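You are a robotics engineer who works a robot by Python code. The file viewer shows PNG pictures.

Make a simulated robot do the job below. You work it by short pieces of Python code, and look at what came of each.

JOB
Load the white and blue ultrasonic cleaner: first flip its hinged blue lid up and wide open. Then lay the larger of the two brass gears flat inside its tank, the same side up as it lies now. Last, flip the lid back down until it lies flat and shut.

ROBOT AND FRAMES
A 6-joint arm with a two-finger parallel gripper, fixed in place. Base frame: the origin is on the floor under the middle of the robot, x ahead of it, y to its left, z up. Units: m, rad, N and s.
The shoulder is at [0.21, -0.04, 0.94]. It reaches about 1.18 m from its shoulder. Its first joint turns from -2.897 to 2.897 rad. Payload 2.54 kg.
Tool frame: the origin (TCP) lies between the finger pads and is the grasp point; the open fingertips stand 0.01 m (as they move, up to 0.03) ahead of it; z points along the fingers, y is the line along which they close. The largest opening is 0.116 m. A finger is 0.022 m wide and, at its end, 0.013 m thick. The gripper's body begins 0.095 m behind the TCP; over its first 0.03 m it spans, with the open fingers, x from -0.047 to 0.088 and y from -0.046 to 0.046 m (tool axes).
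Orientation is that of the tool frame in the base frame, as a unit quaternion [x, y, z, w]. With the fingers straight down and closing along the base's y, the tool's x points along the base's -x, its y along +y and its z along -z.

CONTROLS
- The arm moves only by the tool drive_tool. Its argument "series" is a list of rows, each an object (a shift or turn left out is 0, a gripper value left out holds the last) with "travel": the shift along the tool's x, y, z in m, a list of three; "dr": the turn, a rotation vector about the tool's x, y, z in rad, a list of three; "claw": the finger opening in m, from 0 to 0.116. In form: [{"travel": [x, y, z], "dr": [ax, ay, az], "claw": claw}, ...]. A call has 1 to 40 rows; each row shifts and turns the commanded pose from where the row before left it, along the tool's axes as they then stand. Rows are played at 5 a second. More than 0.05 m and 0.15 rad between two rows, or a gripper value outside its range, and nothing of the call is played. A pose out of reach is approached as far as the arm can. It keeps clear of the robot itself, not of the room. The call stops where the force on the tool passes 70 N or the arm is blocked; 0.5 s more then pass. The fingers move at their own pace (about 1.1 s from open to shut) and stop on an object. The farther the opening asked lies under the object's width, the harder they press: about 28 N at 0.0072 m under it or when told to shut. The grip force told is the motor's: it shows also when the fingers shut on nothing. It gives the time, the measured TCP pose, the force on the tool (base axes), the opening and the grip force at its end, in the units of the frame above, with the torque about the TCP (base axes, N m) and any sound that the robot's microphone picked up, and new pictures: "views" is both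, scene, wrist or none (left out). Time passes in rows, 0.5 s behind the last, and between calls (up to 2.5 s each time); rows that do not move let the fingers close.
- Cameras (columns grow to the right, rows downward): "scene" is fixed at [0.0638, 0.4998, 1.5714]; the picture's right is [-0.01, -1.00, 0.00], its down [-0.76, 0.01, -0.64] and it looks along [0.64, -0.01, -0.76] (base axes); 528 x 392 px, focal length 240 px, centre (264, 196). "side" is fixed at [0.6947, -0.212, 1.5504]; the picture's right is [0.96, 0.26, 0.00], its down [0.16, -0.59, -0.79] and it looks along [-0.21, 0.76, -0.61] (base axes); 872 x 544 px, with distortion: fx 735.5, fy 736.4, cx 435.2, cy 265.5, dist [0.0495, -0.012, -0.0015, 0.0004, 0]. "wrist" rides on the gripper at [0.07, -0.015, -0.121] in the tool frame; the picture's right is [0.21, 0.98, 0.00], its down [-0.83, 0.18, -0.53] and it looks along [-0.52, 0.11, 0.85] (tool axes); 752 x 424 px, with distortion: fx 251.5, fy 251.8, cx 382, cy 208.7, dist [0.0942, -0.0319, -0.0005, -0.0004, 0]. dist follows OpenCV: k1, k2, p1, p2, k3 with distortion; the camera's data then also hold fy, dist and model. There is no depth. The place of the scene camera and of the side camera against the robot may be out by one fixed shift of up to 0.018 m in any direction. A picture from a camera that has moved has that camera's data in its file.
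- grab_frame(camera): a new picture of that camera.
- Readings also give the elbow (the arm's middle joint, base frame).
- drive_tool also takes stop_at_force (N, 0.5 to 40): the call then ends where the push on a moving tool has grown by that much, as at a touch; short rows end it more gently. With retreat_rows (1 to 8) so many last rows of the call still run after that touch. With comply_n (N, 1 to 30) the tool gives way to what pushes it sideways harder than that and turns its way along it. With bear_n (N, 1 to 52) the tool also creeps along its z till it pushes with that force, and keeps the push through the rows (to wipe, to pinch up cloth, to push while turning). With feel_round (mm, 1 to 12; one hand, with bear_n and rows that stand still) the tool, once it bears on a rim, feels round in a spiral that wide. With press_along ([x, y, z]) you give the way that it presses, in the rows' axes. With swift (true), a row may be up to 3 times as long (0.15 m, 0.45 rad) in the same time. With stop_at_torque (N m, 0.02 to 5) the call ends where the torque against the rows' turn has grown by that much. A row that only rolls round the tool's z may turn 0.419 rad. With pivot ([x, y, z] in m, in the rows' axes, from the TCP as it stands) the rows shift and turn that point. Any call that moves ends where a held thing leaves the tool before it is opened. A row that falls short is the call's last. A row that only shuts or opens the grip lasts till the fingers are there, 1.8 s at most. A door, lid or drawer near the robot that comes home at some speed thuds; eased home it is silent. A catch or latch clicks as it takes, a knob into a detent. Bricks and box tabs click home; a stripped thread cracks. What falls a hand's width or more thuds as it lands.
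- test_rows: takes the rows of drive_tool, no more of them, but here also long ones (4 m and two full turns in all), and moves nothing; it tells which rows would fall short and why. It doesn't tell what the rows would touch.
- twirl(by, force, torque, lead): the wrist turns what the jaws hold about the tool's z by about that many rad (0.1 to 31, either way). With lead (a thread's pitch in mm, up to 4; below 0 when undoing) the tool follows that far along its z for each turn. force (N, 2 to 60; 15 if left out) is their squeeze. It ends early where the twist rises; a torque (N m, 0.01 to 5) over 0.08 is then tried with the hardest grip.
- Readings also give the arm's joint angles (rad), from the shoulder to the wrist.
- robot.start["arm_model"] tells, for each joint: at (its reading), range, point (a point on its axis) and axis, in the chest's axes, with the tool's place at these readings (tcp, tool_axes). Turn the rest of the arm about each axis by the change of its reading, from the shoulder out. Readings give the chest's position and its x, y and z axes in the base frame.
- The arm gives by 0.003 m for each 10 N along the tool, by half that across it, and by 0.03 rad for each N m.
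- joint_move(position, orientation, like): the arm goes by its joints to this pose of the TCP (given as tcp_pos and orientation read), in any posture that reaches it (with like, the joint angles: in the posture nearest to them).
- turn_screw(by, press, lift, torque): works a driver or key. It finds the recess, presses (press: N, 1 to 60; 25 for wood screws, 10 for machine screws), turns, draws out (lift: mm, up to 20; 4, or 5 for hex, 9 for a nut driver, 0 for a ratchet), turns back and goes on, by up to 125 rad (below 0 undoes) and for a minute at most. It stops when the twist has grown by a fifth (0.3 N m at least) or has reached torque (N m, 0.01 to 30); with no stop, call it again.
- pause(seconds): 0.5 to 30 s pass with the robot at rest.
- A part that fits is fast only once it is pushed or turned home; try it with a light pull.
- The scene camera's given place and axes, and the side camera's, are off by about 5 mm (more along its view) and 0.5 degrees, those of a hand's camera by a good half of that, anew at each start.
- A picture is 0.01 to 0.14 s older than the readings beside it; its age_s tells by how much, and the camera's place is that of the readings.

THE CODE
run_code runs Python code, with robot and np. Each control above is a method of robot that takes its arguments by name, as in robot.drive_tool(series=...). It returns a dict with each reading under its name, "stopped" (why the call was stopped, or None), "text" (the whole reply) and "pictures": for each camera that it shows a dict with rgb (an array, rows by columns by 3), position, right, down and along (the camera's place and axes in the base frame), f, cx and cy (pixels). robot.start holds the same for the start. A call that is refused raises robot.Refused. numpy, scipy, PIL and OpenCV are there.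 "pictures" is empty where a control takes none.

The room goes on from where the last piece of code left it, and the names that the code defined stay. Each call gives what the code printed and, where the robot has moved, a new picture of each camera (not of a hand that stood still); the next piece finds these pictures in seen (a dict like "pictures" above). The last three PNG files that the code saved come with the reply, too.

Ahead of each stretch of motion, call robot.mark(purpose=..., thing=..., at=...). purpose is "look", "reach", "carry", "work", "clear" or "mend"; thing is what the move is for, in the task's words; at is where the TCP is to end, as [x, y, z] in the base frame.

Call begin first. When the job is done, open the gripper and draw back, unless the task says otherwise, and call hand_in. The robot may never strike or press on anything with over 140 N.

Request:
begin()

```text
The code runs in /workdir/runs/start0.
time: 0.0
tcp_pos: [0.4845, 0.0244, 1.1735]
orientation: [0.0, 1.0, 0.0, 0.0]
contact_force: [0.9, -0.1, 0.0]
ft_torque: [0.0, 0.05, -0.03]
gripper_width: 0.116
gripper_force: 0.0
joint angles: [-0.232, -0.478, 0.0, 1.356, 0.0, 1.571, 0.23]
elbow: [0.0091, -0.0863, 1.3357]
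chest position: [0.211, -0.0009, 0.9397]
chest axes: [[1.0, 0.0004, -0.0005], [-0.0004, 1.0, 0.0002], [0.0005, -0.0002, 1.0]]
at 0 s; pictures: scene, wrist, side
```

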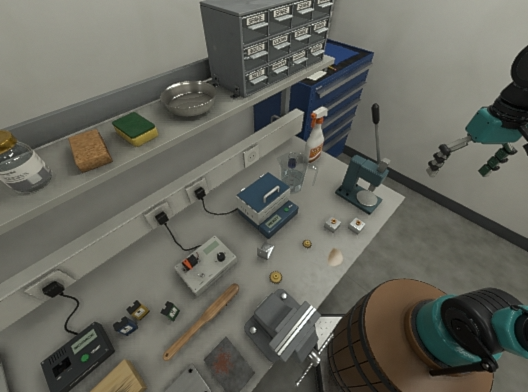

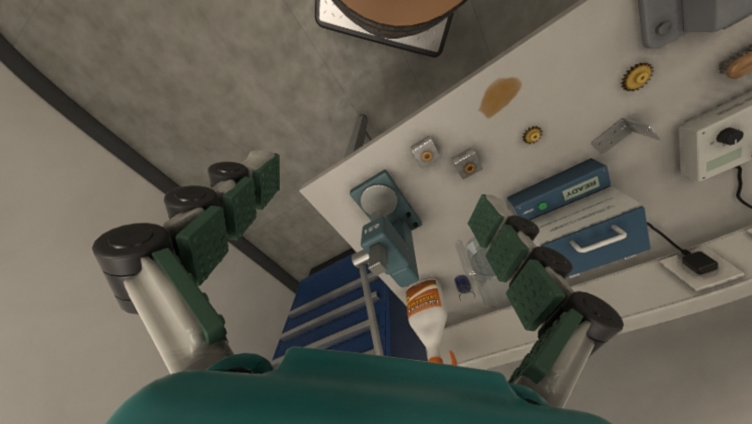

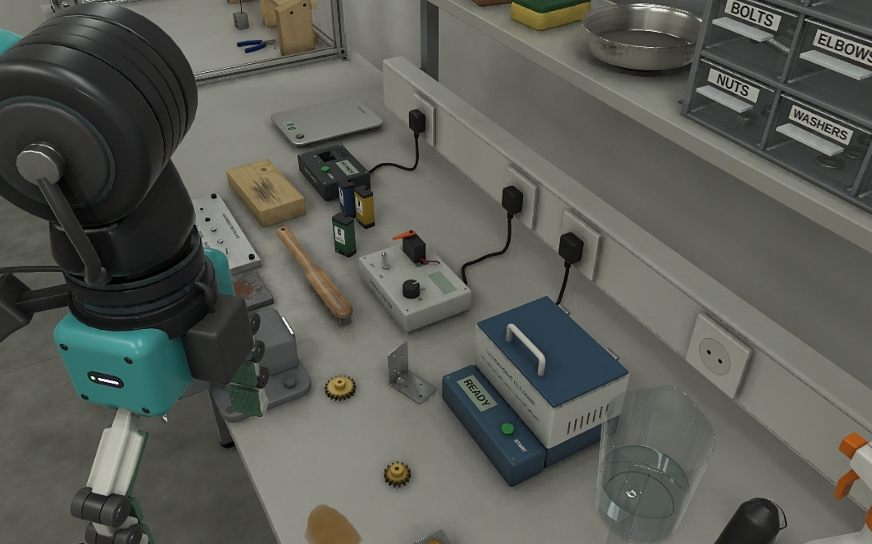

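```python
import cv2, json
from PIL import Image
print(robot.start.keys())
print(robot.start['arm_model'])
P0=robot.start['pictures']
for k,v in P0.items():
    print(k,{a:(b if a!='rgb' else b.shape) for a,b in v.items()})
def crop(p,x0,y0,x1,y1,s,name):
    im=p['rgb'] if isinstance(p,dict) else p
    c=cv2.resize(im[y0:y1,x0:x1],None,fx=s,fy=s,interpolation=cv2.INTER_CUBIC)
    Image.fromarray(c).save(name)
crop(P0['side'],420,270,660,500,5,'a.png')
crop(P0['wrist'],490,40,700,290,5,'b.png')
crop(P0['scene'],220,140,340,290,8,'c.png')
```

```text
dict_keys(['stopped', 'text', 'time', 'tcp_pos', 'orientation', 'contact_force', 'ft_torque', 'gripper_width', 'gripper_force', 'joint angles', 'elbow', 'chest position', 'chest axes', 'pictures', 'arm_model'])
{'at': [-0.23126, -0.47839, 0.0, 1.35647, 0.00052, 1.5701, 0.23073], 'range': [[-2.86234, 2.86234], [-0.90757, 1.46608], [0.0, 0.0], [0.48869, 2.9147], [-2.86234, 2.86234], [-2.00713, 2.00713], [-3.00197, 3.00197]], 'point': [[-0.0004, -0.0398, -0.1592], [-0.0004, -0.0398, 0.0008], [-0.0603, -0.0539, 0.1193], [-0.2001, -0.0867, 0.3959], [0.1753, 0.0017, 0.4801], [0.2727, 0.0247, 0.4801], [0.2727, 0.0247, 0.4151]], 'axis': [[0.0005, -0.0002, -1.0], [0.0, 0.0, 0.0], [0.0, 0.0, 0.0], [0.0, 0.0, 0.0], [0.9734, 0.2293, 0.0004], [-0.2293, 0.9734, 0.0002], [0.001, 0.0004, -1.0]], 'slides': [False, False, False, False, False, False, False], 'tcp': [0.2729, 0.0248, 0.2351], 'tool_axes': [[-1.0, -0.0005, -0.001], [-0.0005, 1.0, 0.0004], [0.001, 0.0004, -1.0]]}
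scene {'position': array([0.0638, 0.4998, 1.5714]), 'right': array([-0.0126, -0.9999,  0.    ]), 'down': array([-0.7647,  0.0097, -0.6443]), 'along': array([ 0.6442, -0.0081, -0.7648]), 'f': 240.2, 'cx': 264.0, 'cy': 196.0, 'age_s': 0.106, 'rgb': (392, 528, 3)}
wrist {'position': array([0.4135, 0.0084, 1.2937]), 'right': array([-0.2143,  0.9768, -0.    ]), 'down': array([0.8258, 0.1812, 0.5342]), 'along': array([ 0.5218,  0.1145, -0.8453]), 'f': 251.5, 'cx': 382.0, 'cy': 208.7, 'fy': 251.8, 'dist': array([ 0.0942, -0.0319, -0.0005, -0.0004,  0.    ]), 'model': 'radial', 'age_s': 0.028, 'rgb': (424, 752, 3)}
side {'position': array([ 0.6947, -0.212 ,  1.5504]), 'right': array([0.9644, 0.2643, 0.    ]), 'down': array([ 0.161 , -0.5876, -0.793 ]), 'along': array([-0.2096,  0.7648, -0.6093]), 'f': 735.5, 'cx': 435.2, 'cy': 265.5, 'fy': 736.4, 'dist': array([ 0.0495, -0.012 , -0.0015,  0.0004,  0.    ]), 'model': 'radial', 'age_s': 0.086, 'rgb': (544, 872, 3)}
at 0 s; pictures: a.png, b.png, c.png
```

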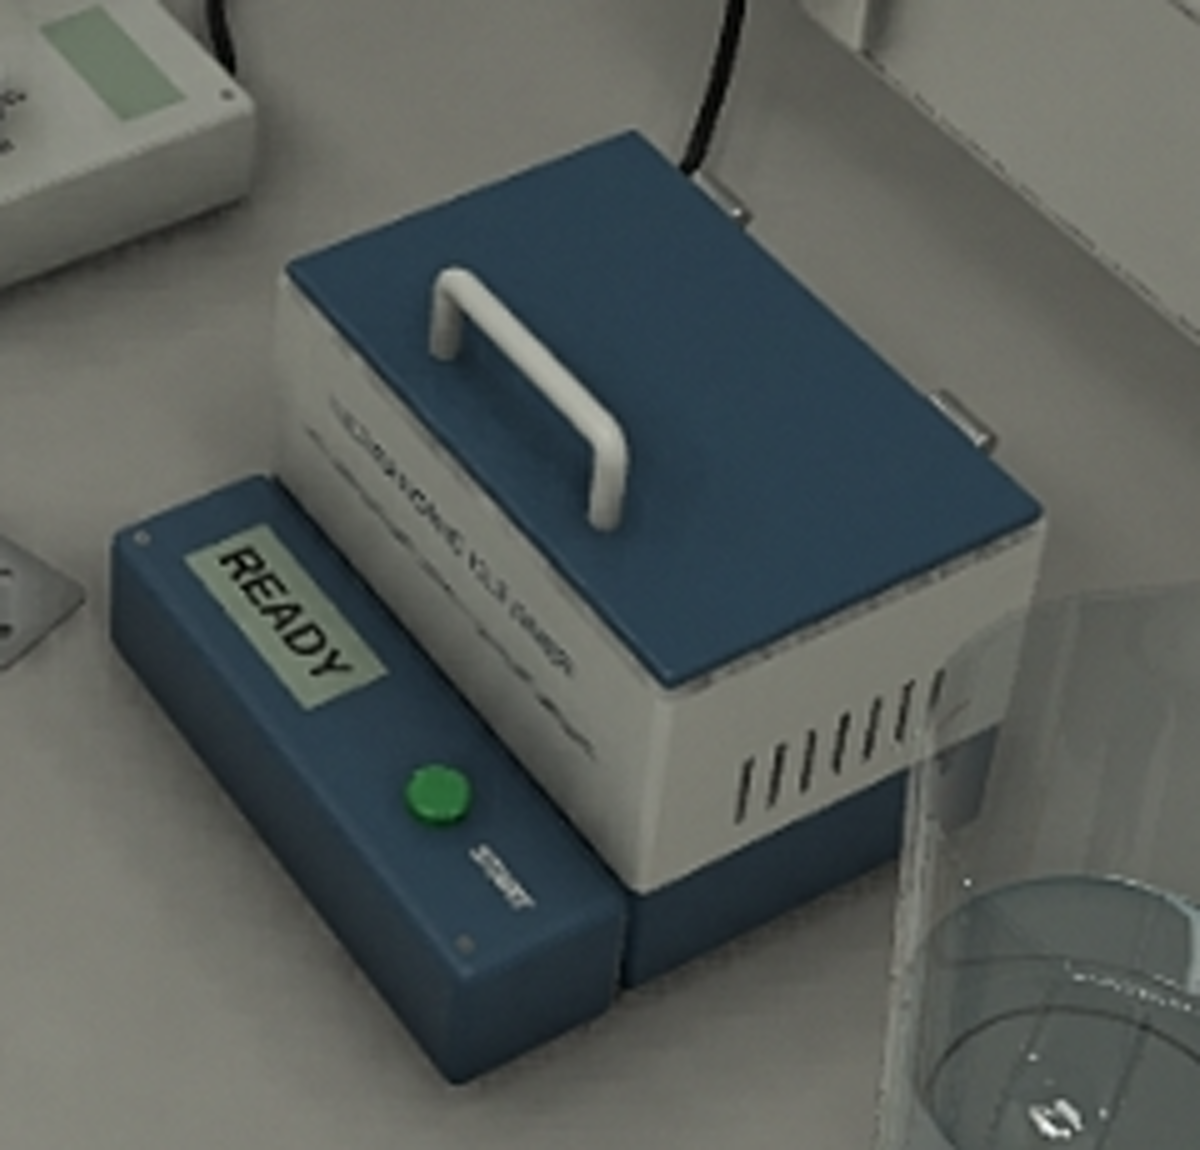

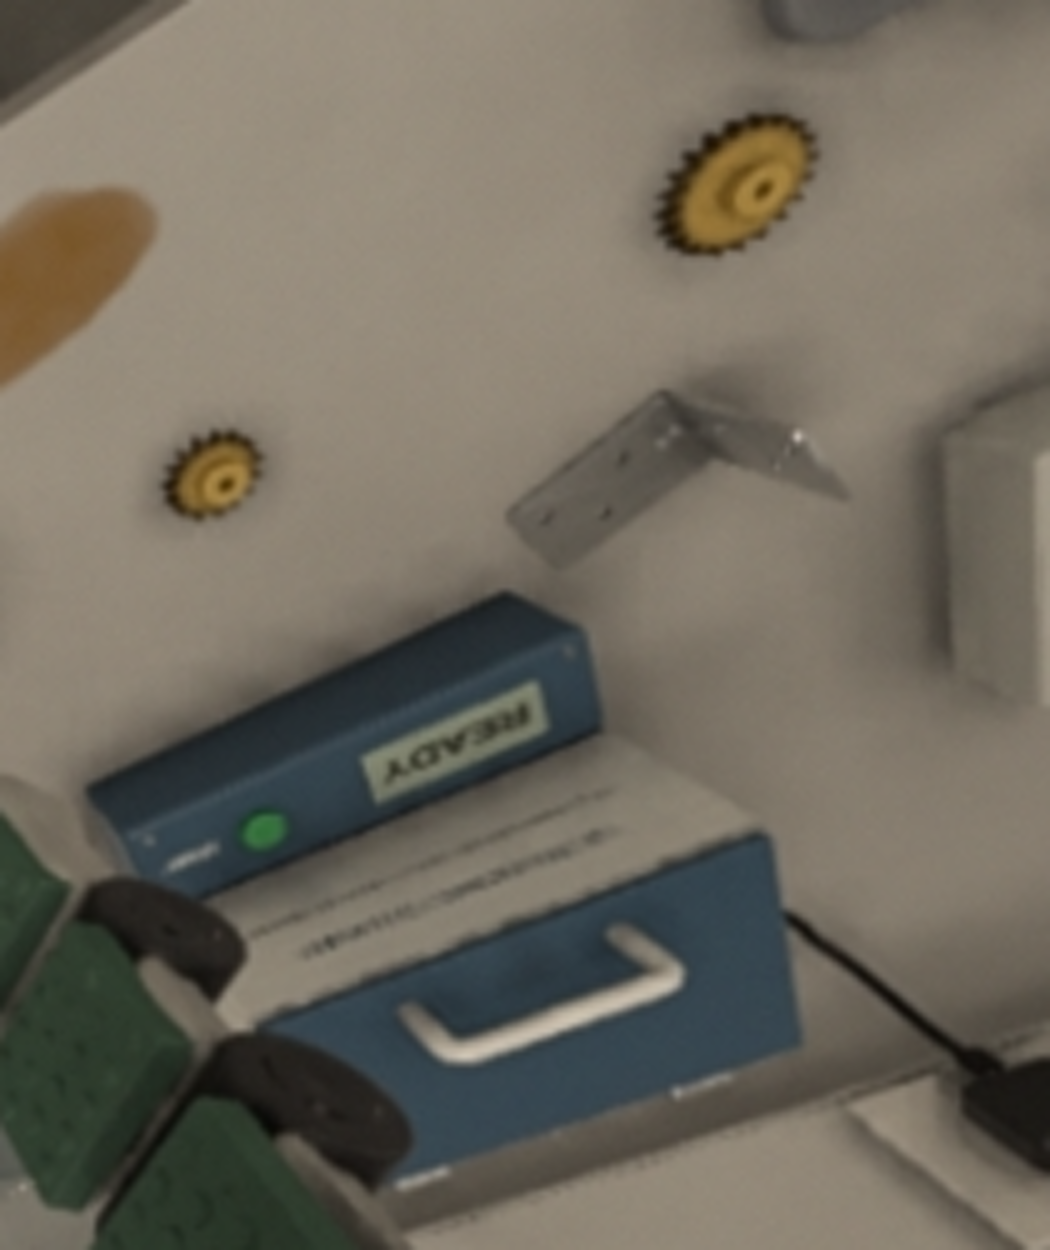

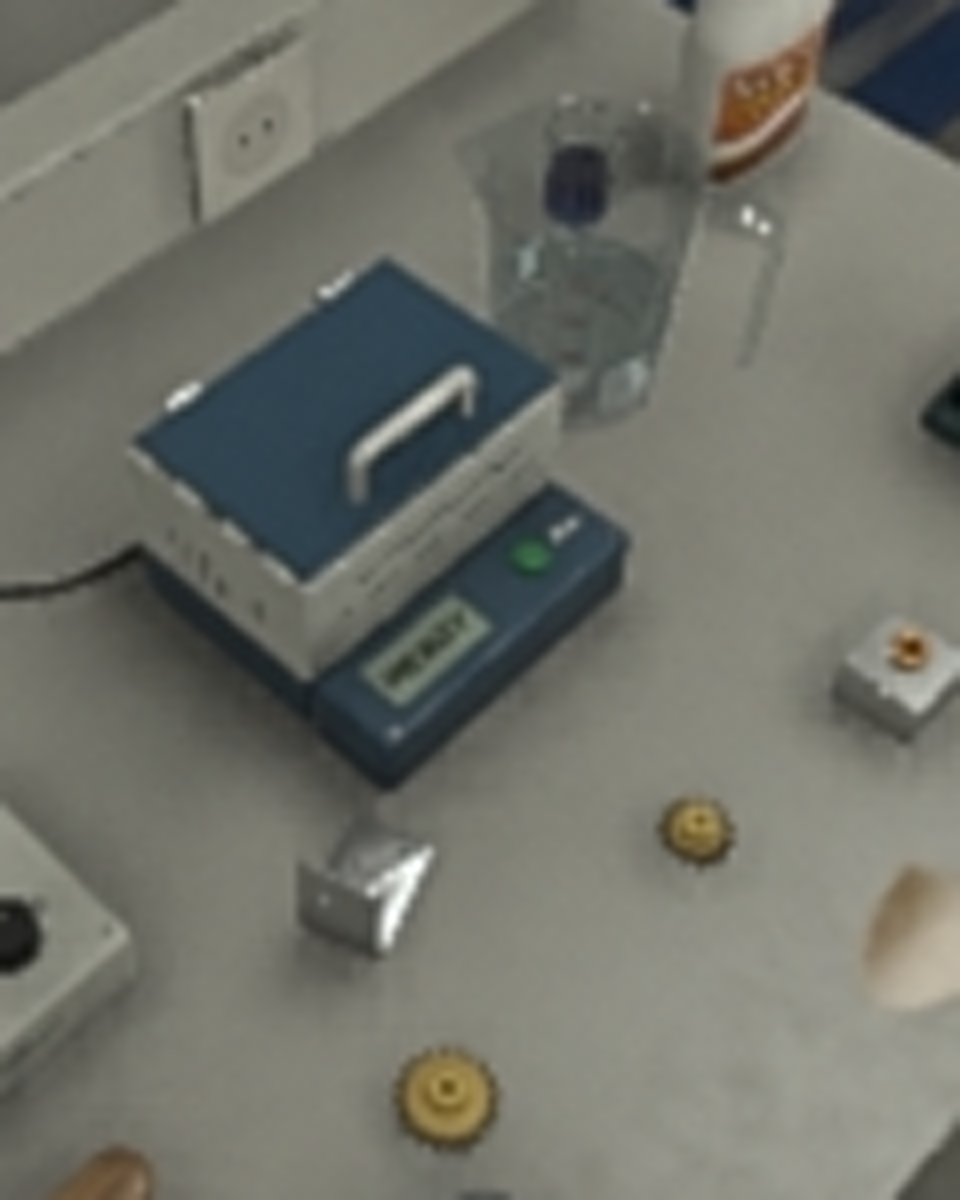

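```python
from scipy.spatial.transform import Rotation as R
from scipy.optimize import least_squares
np.set_printoptions(precision=4,suppress=True)
def K(p): return np.array([[p['f'],0,p['cx']],[0,p.get('fy',p['f']),p['cy']],[0,0,1.]])
def Rc(p):
    M=np.array([p['right'],p['down'],p['along']]).T
    u,s,vt=np.linalg.svd(M); return u@vt
def ray(p,uv):
    n=cv2.undistortPointsIter(np.array([[uv]],float),K(p),np.array(p.get('dist',np.zeros(5)),float),None,None,(3,100,1e-9))[0,0]
    d=Rc(p)@np.array([n[0],n[1],1]); return np.array(p['position']),d/np.linalg.norm(d)
def proj(p,X):
    X=np.atleast_2d(X); c=(X-p['position'])@Rc(p)
    return cv2.projectPoints(c.astype(float),np.zeros(3),np.zeros(3),K(p),np.array(p.get('dist',np.zeros(5)),float))[0][:,0]
def tri(obs):
    A=np.zeros((3,3));b=np.zeros(3)
    rs=[ray(p,uv) for p,uv in obs]
    for o,d in rs:
        M=np.eye(3)-np.outer(d,d);A+=M;b+=M@o
    X=np.linalg.solve(A,b)
    return X,[np.linalg.norm(np.cross(X-o,d)) for o,d in rs]
def onz(p,uv,z):
    o,d=ray(p,uv); return o+d*(z-o[2])/d[2]
def un(x0,y0,s): return lambda u,v:(x0+(u+.5)/s-.5,y0+(v+.5)/s-.5)
a=un(420,270,5);b=un(490,40,5);c=un(220,140,8)
S,W,C=P0['side'],P0['wrist'],P0['scene']
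pts={
'lidFL':dict(side=a(286,268),wrist=b(768,835),scene=c(303,582)),
'lidFR':dict(side=a(668,684),scene=c(560,378)),
'lidBL':dict(side=a(633,129),wrist=b(802,1044),scene=c(134,440)),
'lidBR':dict(side=a(1044,512),scene=c(386,258)),
'footL':dict(side=a(444,352),wrist=b(617,935),scene=c(357,497)),
'footR':dict(side=a(603,522),wrist=b(411,1014),scene=c(469,411)),
'hL':dict(side=a(452,281),wrist=b(676,975),scene=c(355,455)),
'hR':dict(side=a(610,437),wrist=b(455,1052),scene=c(467,373)),
'btn':dict(side=a(438,792),wrist=b(264,832),scene=c(531,556)),
'hingeL':dict(side=a(724,197),wrist=b(703,1086),scene=c(183,396)),
'hingeR':dict(side=a(965,418),wrist=b(423,1178),scene=c(336,288)),
'baseFL':dict(side=a(112,635),wrist=b(508,592),scene=c(388,790)),
'baseFR':dict(side=a(455,1086),wrist=b(88,790),scene=c(624,580)),
'gearbig':dict(side=(341,381),wrist=b(764,190),scene=c(448,1086)),
'gearsm':dict(side=(398,467),wrist=b(226,484),scene=c(699,820)),
}
for k,v in pts.items():
    X,e=tri([(P0[n],uv) for n,uv in v.items()]); print(k,X,np.array(e))
    if 'wrist' in v:
        print('    sw',tri([(P0[n],v[n]) for n in('side','wrist')])[0],' sc',tri([(P0[n],v[n]) for n in('side','scene')])[0],' wc',tri([(P0[n],v[n]) for n in('wrist','scene')])[0])
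crop(S,300,330,450,500,7,'a.png')
Image.fromarray(cv2.resize(C['rgb'],None,fx=3,fy=3,interpolation=cv2.INTER_CUBIC)).save('b.png')
Image.fromarray(cv2.resize(W['rgb'],None,fx=2,fy=2,interpolation=cv2.INTER_CUBIC)).save('c.png')
```

```text
lidFL [0.5576 0.5137 0.8918] [0.0052 0.0008 0.0044]
    sw [0.5557 0.5035 0.8983]  sc [0.5575 0.5137 0.8912]  wc [0.5597 0.5161 0.8921]
lidFR [0.6759 0.3926 0.8928] [0.0038 0.0038]
lidBL [0.6377 0.5926 0.8943] [0.0044 0.0006 0.0042]
    sw [0.6354 0.5855 0.8975]  sc [0.638  0.5925 0.8939]  wc [0.6393 0.5945 0.895 ]
lidBR [0.7574 0.4735 0.8931] [0.0043 0.0043]
footL [0.6046 0.49   0.8942] [0.0049 0.0019 0.0032]
    sw [0.6025 0.4796 0.9016]  sc [0.6041 0.49   0.893 ]  wc [0.6068 0.4922 0.8943]
footR [0.6531 0.4376 0.8974] [0.0045 0.002  0.0027]
    sw [0.651  0.4311 0.9022]  sc [0.6531 0.4374 0.8958]  wc [0.6545 0.4394 0.8983]
hL [0.6051 0.4904 0.9199] [0.0055 0.0009 0.005 ]
    sw [0.6025 0.4825 0.924 ]  sc [0.6055 0.4902 0.9192]  wc [0.607  0.4927 0.9208]
hR [0.6525 0.4394 0.9224] [0.0035 0.0005 0.0039]
    sw [0.6501 0.4339 0.9254]  sc [0.6523 0.4395 0.9228]  wc [0.6549 0.4411 0.9217]
btn [0.6233 0.405  0.823 ] [0.004  0.0008 0.0036]
    sw [0.621  0.3982 0.829 ]  sc [0.6229 0.4052 0.8229]  wc [0.6259 0.4069 0.8219]
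hingeL [0.6653 0.5715 0.8939] [0.0046 0.0014 0.0039]
    sw [0.6632 0.5664 0.896 ]  sc [0.6661 0.5713 0.8928]  wc [0.666  0.5731 0.8956]
hingeR [0.7354 0.4991 0.8952] [0.0038 0.0004 0.0034]
    sw [0.7329 0.4942 0.8976]  sc [0.7355 0.4991 0.8948]  wc [0.7372 0.5008 0.8954]
baseFL [0.5198 0.4758 0.7764] [0.0044 0.0009 0.0052]
    sw [0.518  0.4694 0.7808]  sc [0.5202 0.4758 0.7768]  wc [0.5218 0.4777 0.776 ]
baseFR [0.6398 0.3534 0.7789] [0.0044 0.0007 0.004 ]
    sw [0.6377 0.3496 0.7819]  sc [0.6401 0.3531 0.7785]  wc [0.6415 0.3552 0.7792]
gearbig [0.3746 0.4556 0.7867] [0.0019 0.002  0.0034]
    sw [0.3724 0.4577 0.7828]  sc [0.3758 0.4556 0.7865]  wc [0.3749 0.4562 0.7878]
gearsm [0.4986 0.3349 0.7875] [0.002  0.0011 0.0027]
    sw [0.4977 0.3311 0.7916]  sc [0.4984 0.3354 0.7884]  wc [0.5001 0.3357 0.7858]
at 0 s; pictures: a.png, b.png, c.png
```

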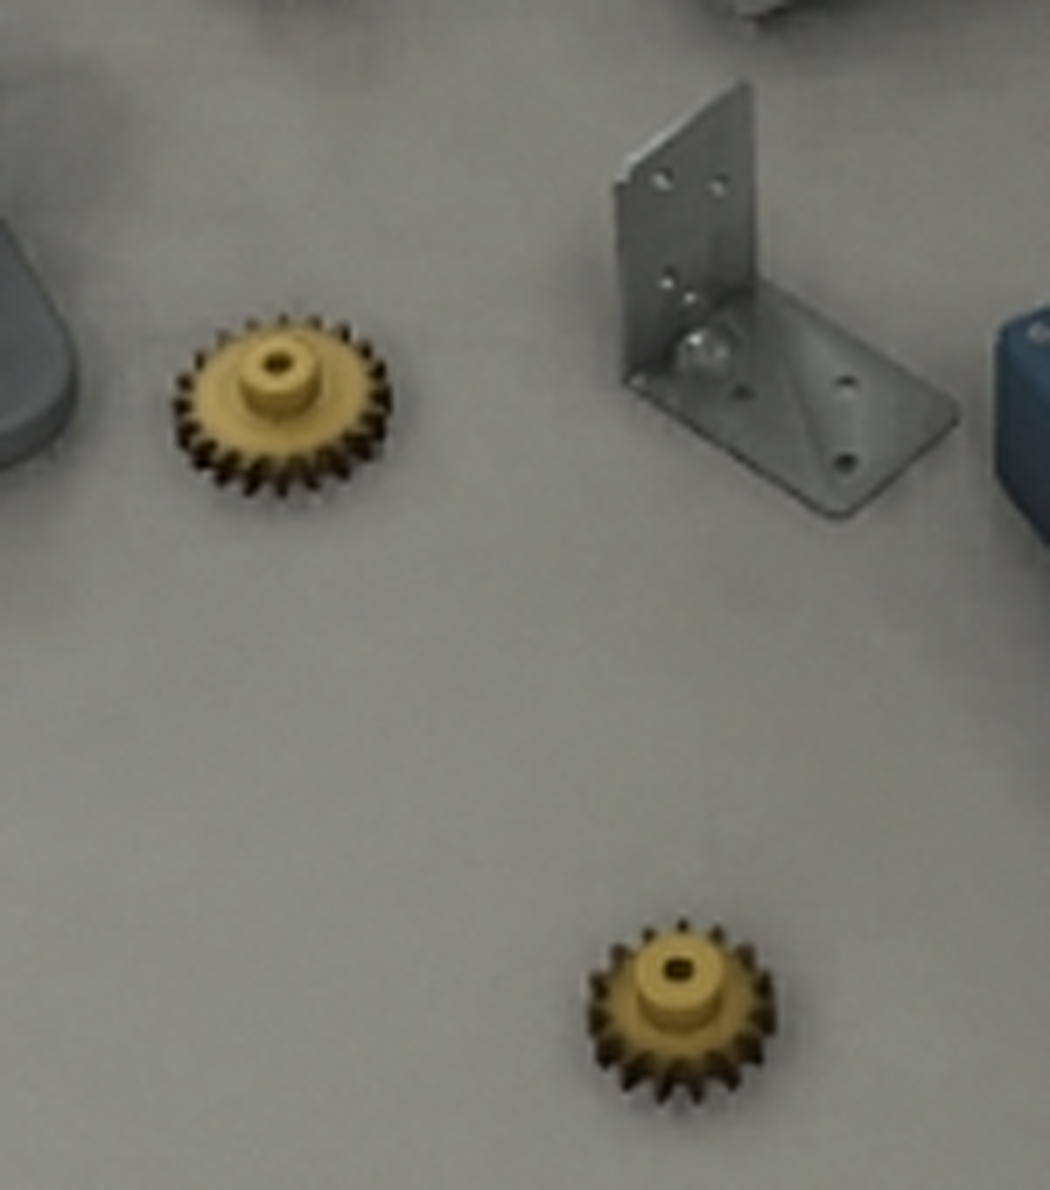

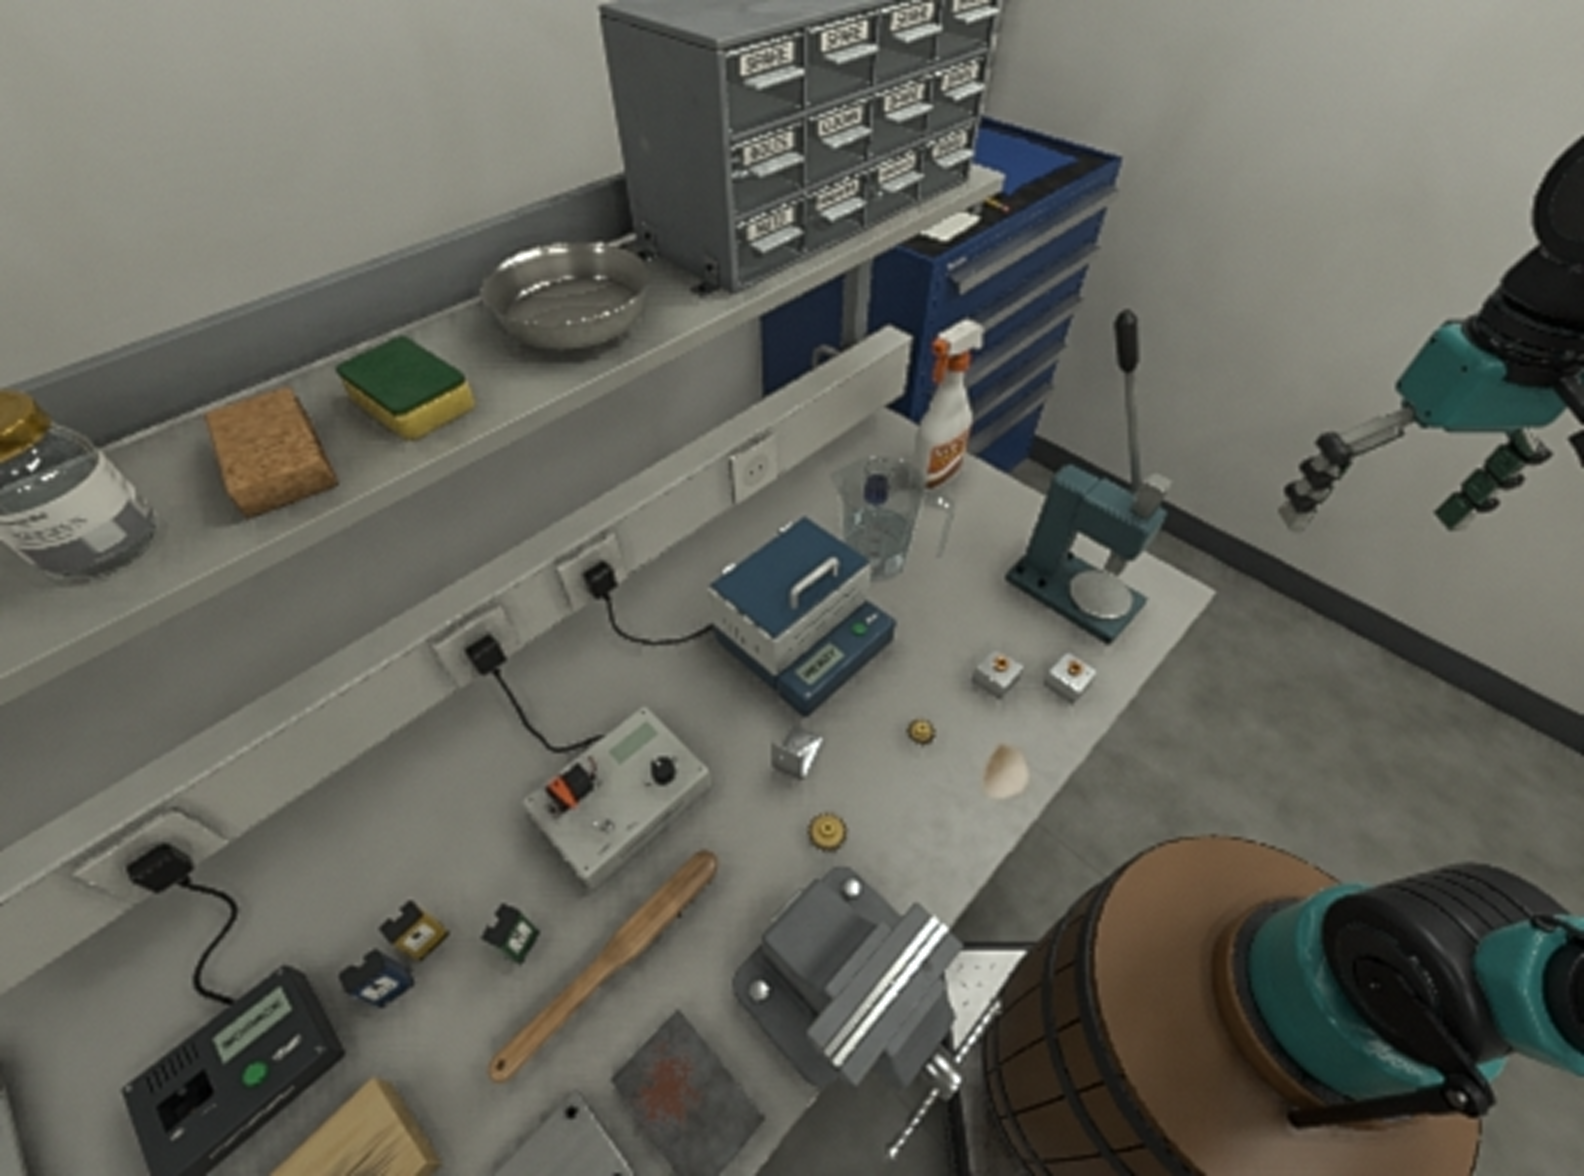

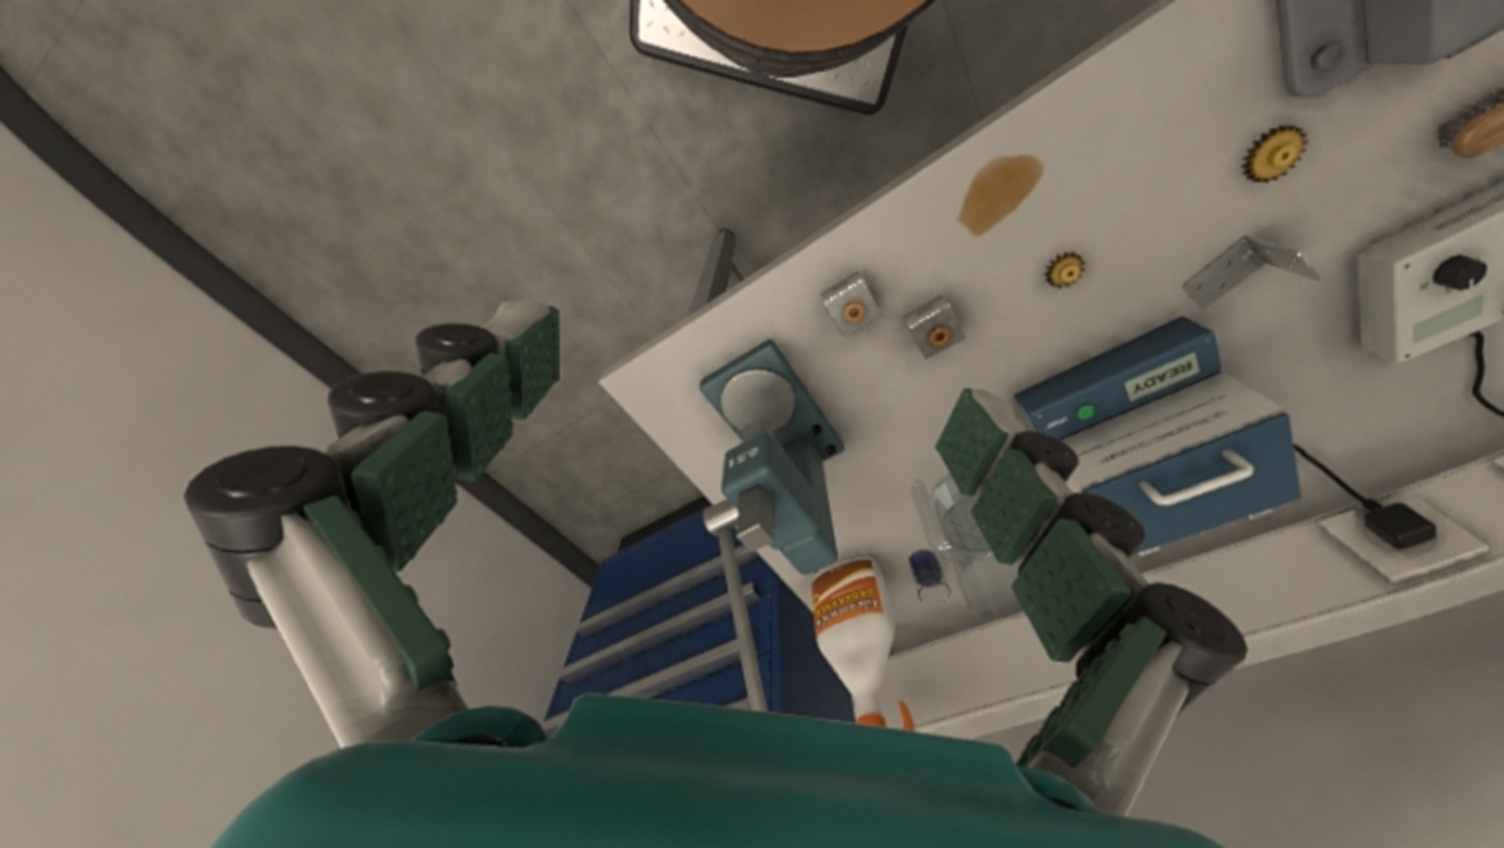

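```python
crop(S,560,0,872,260,4,'a.png')
crop(C,140,40,350,180,6,'b.png')
crop(S,0,200,300,544,3,'c.png')
```

```text
at 0 s; pictures: a.png, b.png, c.png
```

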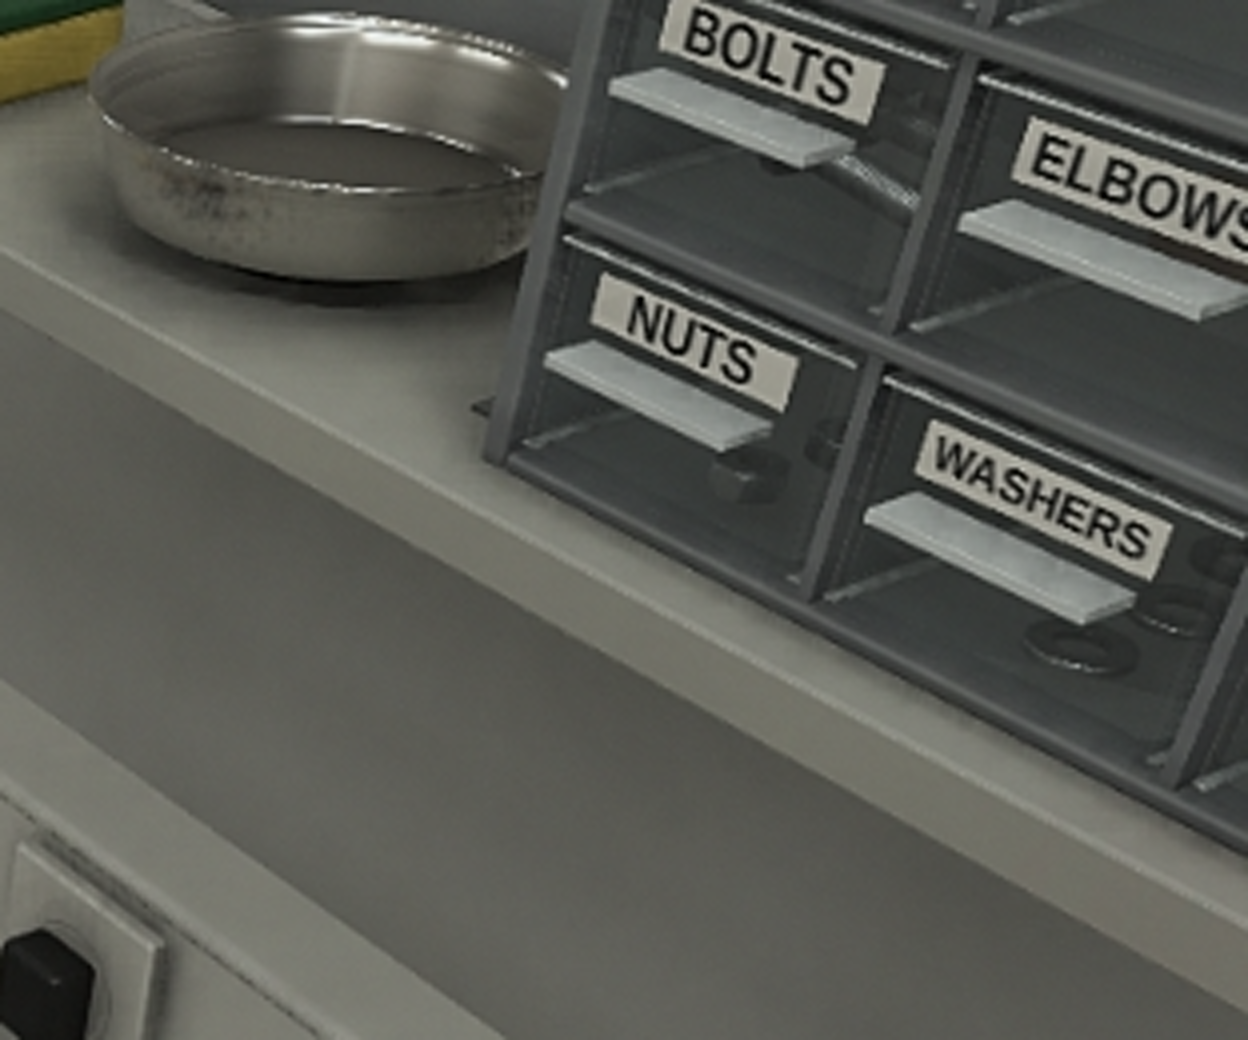

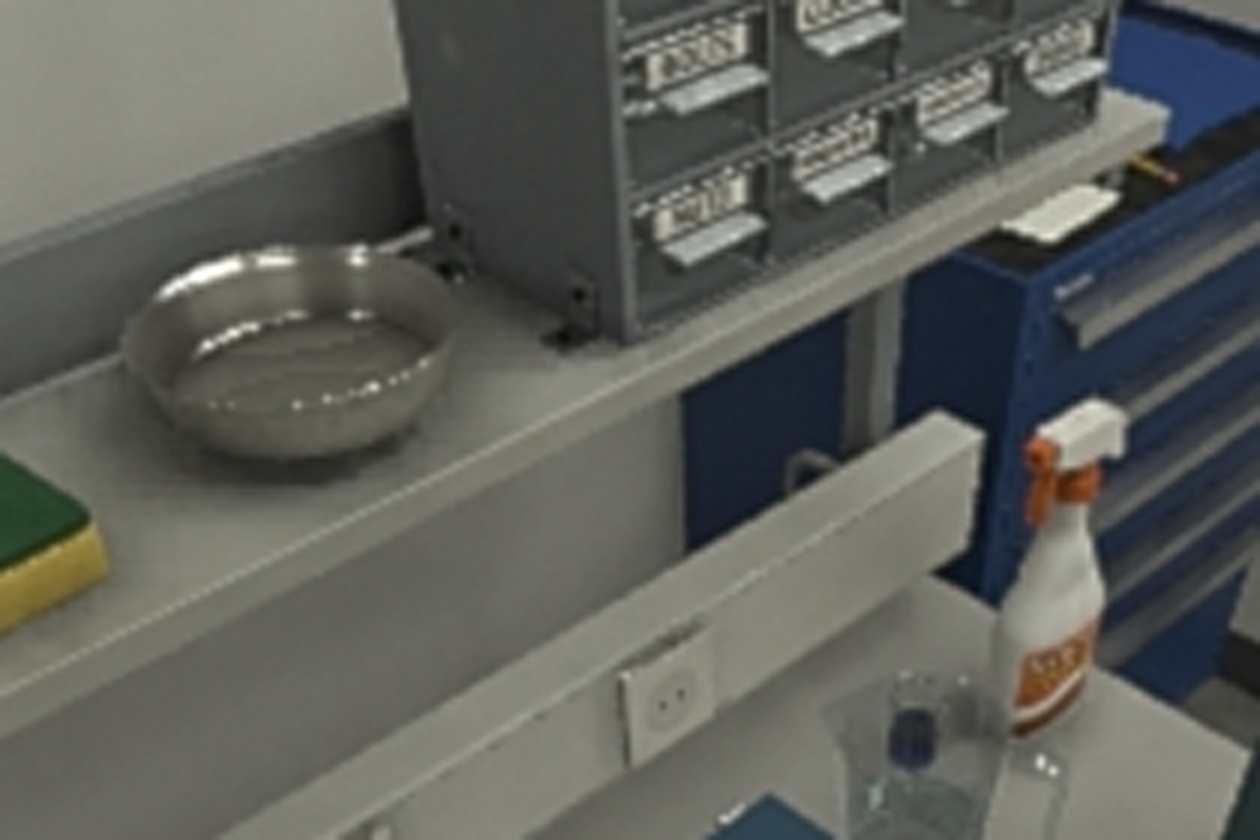

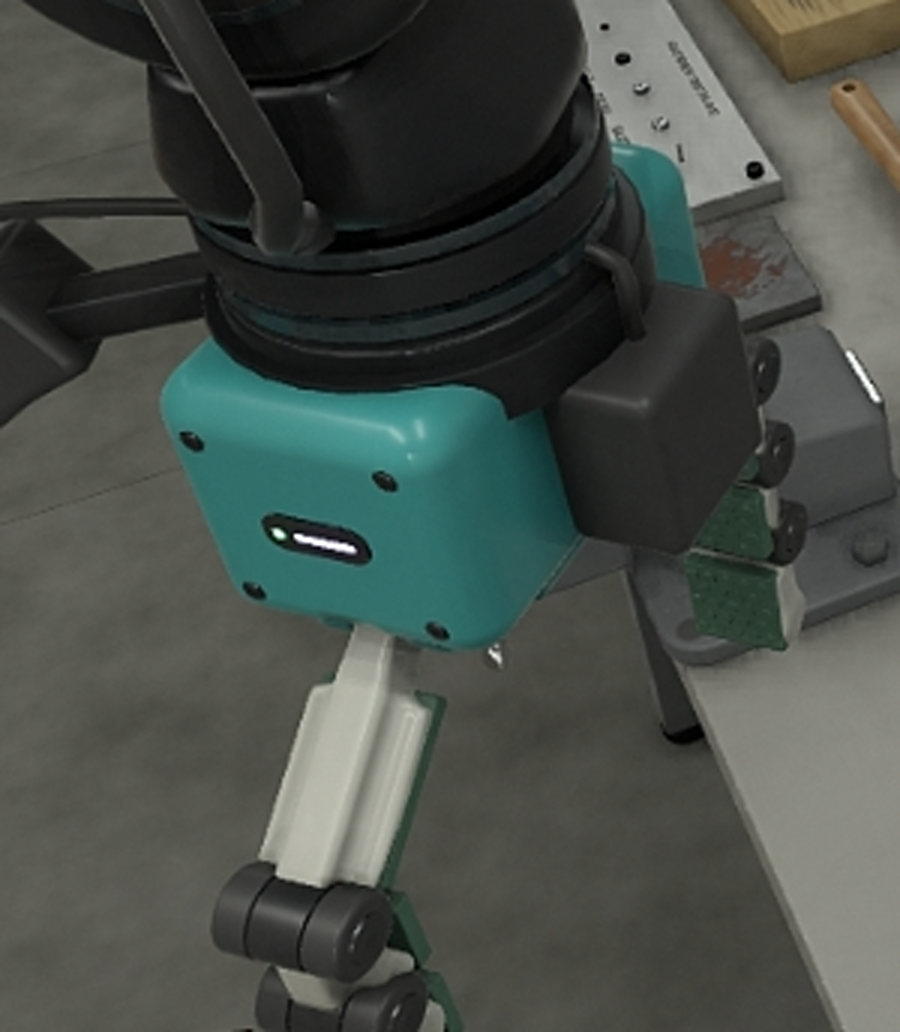

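```python
a2=un(560,0,4);c2=un(140,40,6);c3=un(0,0,3);w2=un(0,0,2);s3=un(0,200,3)
H=np.array([0.7003,0.5353,0.8945]); u=np.array([0.119,-0.120,0]);u/=np.linalg.norm(u); n=np.array([-u[1],u[0],0]); ez=np.array([0,0,1.])
def loc(X): d=np.array(X)-H; return np.array([d@u,d@n,X[2]])
X,e=tri([(S,a2(488,462)),(C,c2(628,343))]);print('cab corner',X,loc(X),e)
zs=X[2]
for uv in [a2(0,250),a2(600,568),a2(1248,915)]: print('shelf edge side',loc(onz(S,uv,zs)))
for uv in [c2(0,695),c2(600,395),c2(1168,112)]: print('shelf edge scene',loc(onz(C,uv,zs)))
X,e=tri([(S,(711,353)),(C,c2(672,697))]);print('socket',X,loc(X),e)
X,e=tri([(S,(573,247)),(C,c3(600,580)),(W,w2(1400,525))]);print('plug',X,loc(X),e)
X,e=tri([(S,(757,507)),(C,c3(1127,318))]);print('press lever top',X,loc(X),e)
X,e=tri([(W,w2(722,518)),(C,c3(1160,484))]);print('press hub',X,loc(X),e)
for k,v in pts.items():
    X,e=tri([(P0[n_],uv) for n_,uv in v.items()]); print(k,loc(X))
print('jug bottom',loc(onz(S,(640,510),0.78)),loc(onz(C,c(575,370),0.78)))
X,e=tri([(S,(660,425)),(C,c(585,165))]);print('jug top',X,loc(X),e)
# fingertip corners
for nm,ws,ss,cs in [('L tip -x',w2(1007,433),s3(786,648),None),('L tip +x',w2(968,390),s3(695,630),None)]:
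    print(nm,tri([(W,ws),(S,ss)]))
print('bracket top',tri([(S,un(300,330,7)(747,82)),(W,b(850,497))]))
print('robot base loc',loc([0.21,-0.04,0.94]))
```

```text
cab corner [0.7583 0.5485 1.205 ] [0.0314 0.0505 1.205 ] [np.float64(0.005911354105904175), np.float64(0.005911354105904194)]
shelf edge side [-0.1379  0.0151  1.205 ]
shelf edge side [0.0944 0.0211 1.205 ]
shelf edge side [0.2664 0.0227 1.205 ]
shelf edge scene [-0.3178  0.0323  1.205 ]
shelf edge scene [-0.006   0.0331  1.205 ]
shelf edge scene [0.4828 0.0335 1.205 ]
socket [0.857  0.5402 0.8907] [0.1069 0.1147 0.8907] [np.float64(0.0058838476477500986), np.float64(0.005883847647750025)]
plug [0.657  0.734  0.8824] [-0.1716  0.1091  0.8824] [np.float64(0.003863034789090138), np.float64(0.004059057745632186), np.float64(0.0027658089810278395)]
press lever top [0.8172 0.1118 1.1448] [ 0.383  -0.2151  1.1448] [np.float64(0.0015533160637799424), np.float64(0.0015533160637799875)]
press hub [0.7251 0.0389 0.9729] [ 0.3699 -0.3319  0.9729] [np.float64(0.004778743638821957), np.float64(0.004778743638821985)]
lidFL [-0.0852 -0.1166  0.8918]
lidFR [ 0.0841 -0.1178  0.8928]
lidBL [-0.0847 -0.0041  0.8943]
lidBR [ 0.0841 -0.003   0.8931]
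footL [-0.0352 -0.0999  0.8942]
footR [ 0.0362 -0.1023  0.8974]
hL [-0.0351 -0.0992  0.9199]
hR [ 0.0344 -0.1015  0.9224]
btn [ 0.0383 -0.1464  0.823 ]
hingeL [-0.0504  0.0007  0.8939]
hingeR [ 0.0504 -0.0005  0.8952]
baseFL [-0.0848 -0.1701  0.7764]
baseFR [ 0.0866 -0.171   0.7789]
gearbig [-0.1727 -0.2874  0.7867]
gearsm [ 0.0002 -0.2843  0.7875]
jug bottom [ 0.1905 -0.0599  0.78  ] [ 0.1808 -0.0552  0.78  ]
jug top [0.7932 0.3724 0.9214] [ 0.1811 -0.0487  0.9214] [np.float64(0.004812348872951272), np.float64(0.0048123488729512245)]
L tip -x (array([0.4854, 0.0969, 1.1546]), [np.float64(0.007431621037282256), np.float64(0.007431621037282016)])
L tip +x (array([0.4706, 0.08  , 1.1653]), [np.float64(0.000837967869091058), np.float64(0.0008379678690910408)])
bracket top (array([0.4538, 0.5123, 0.832 ]), [np.float64(0.0019434801773838698), np.float64(0.0019434801773841222)])
robot base loc [ 0.0633 -0.7532  0.94  ]
at 0 s; pictures: none, as the robot has not moved
```

```python
crop(S,480,150,800,420,4,'a.png')
crop(C,130,130,310,310,7,'b.png')
crop(W,600,60,752,330,5,'c.png')
```

```text
at 0 s; pictures: a.png, b.png, c.png
```

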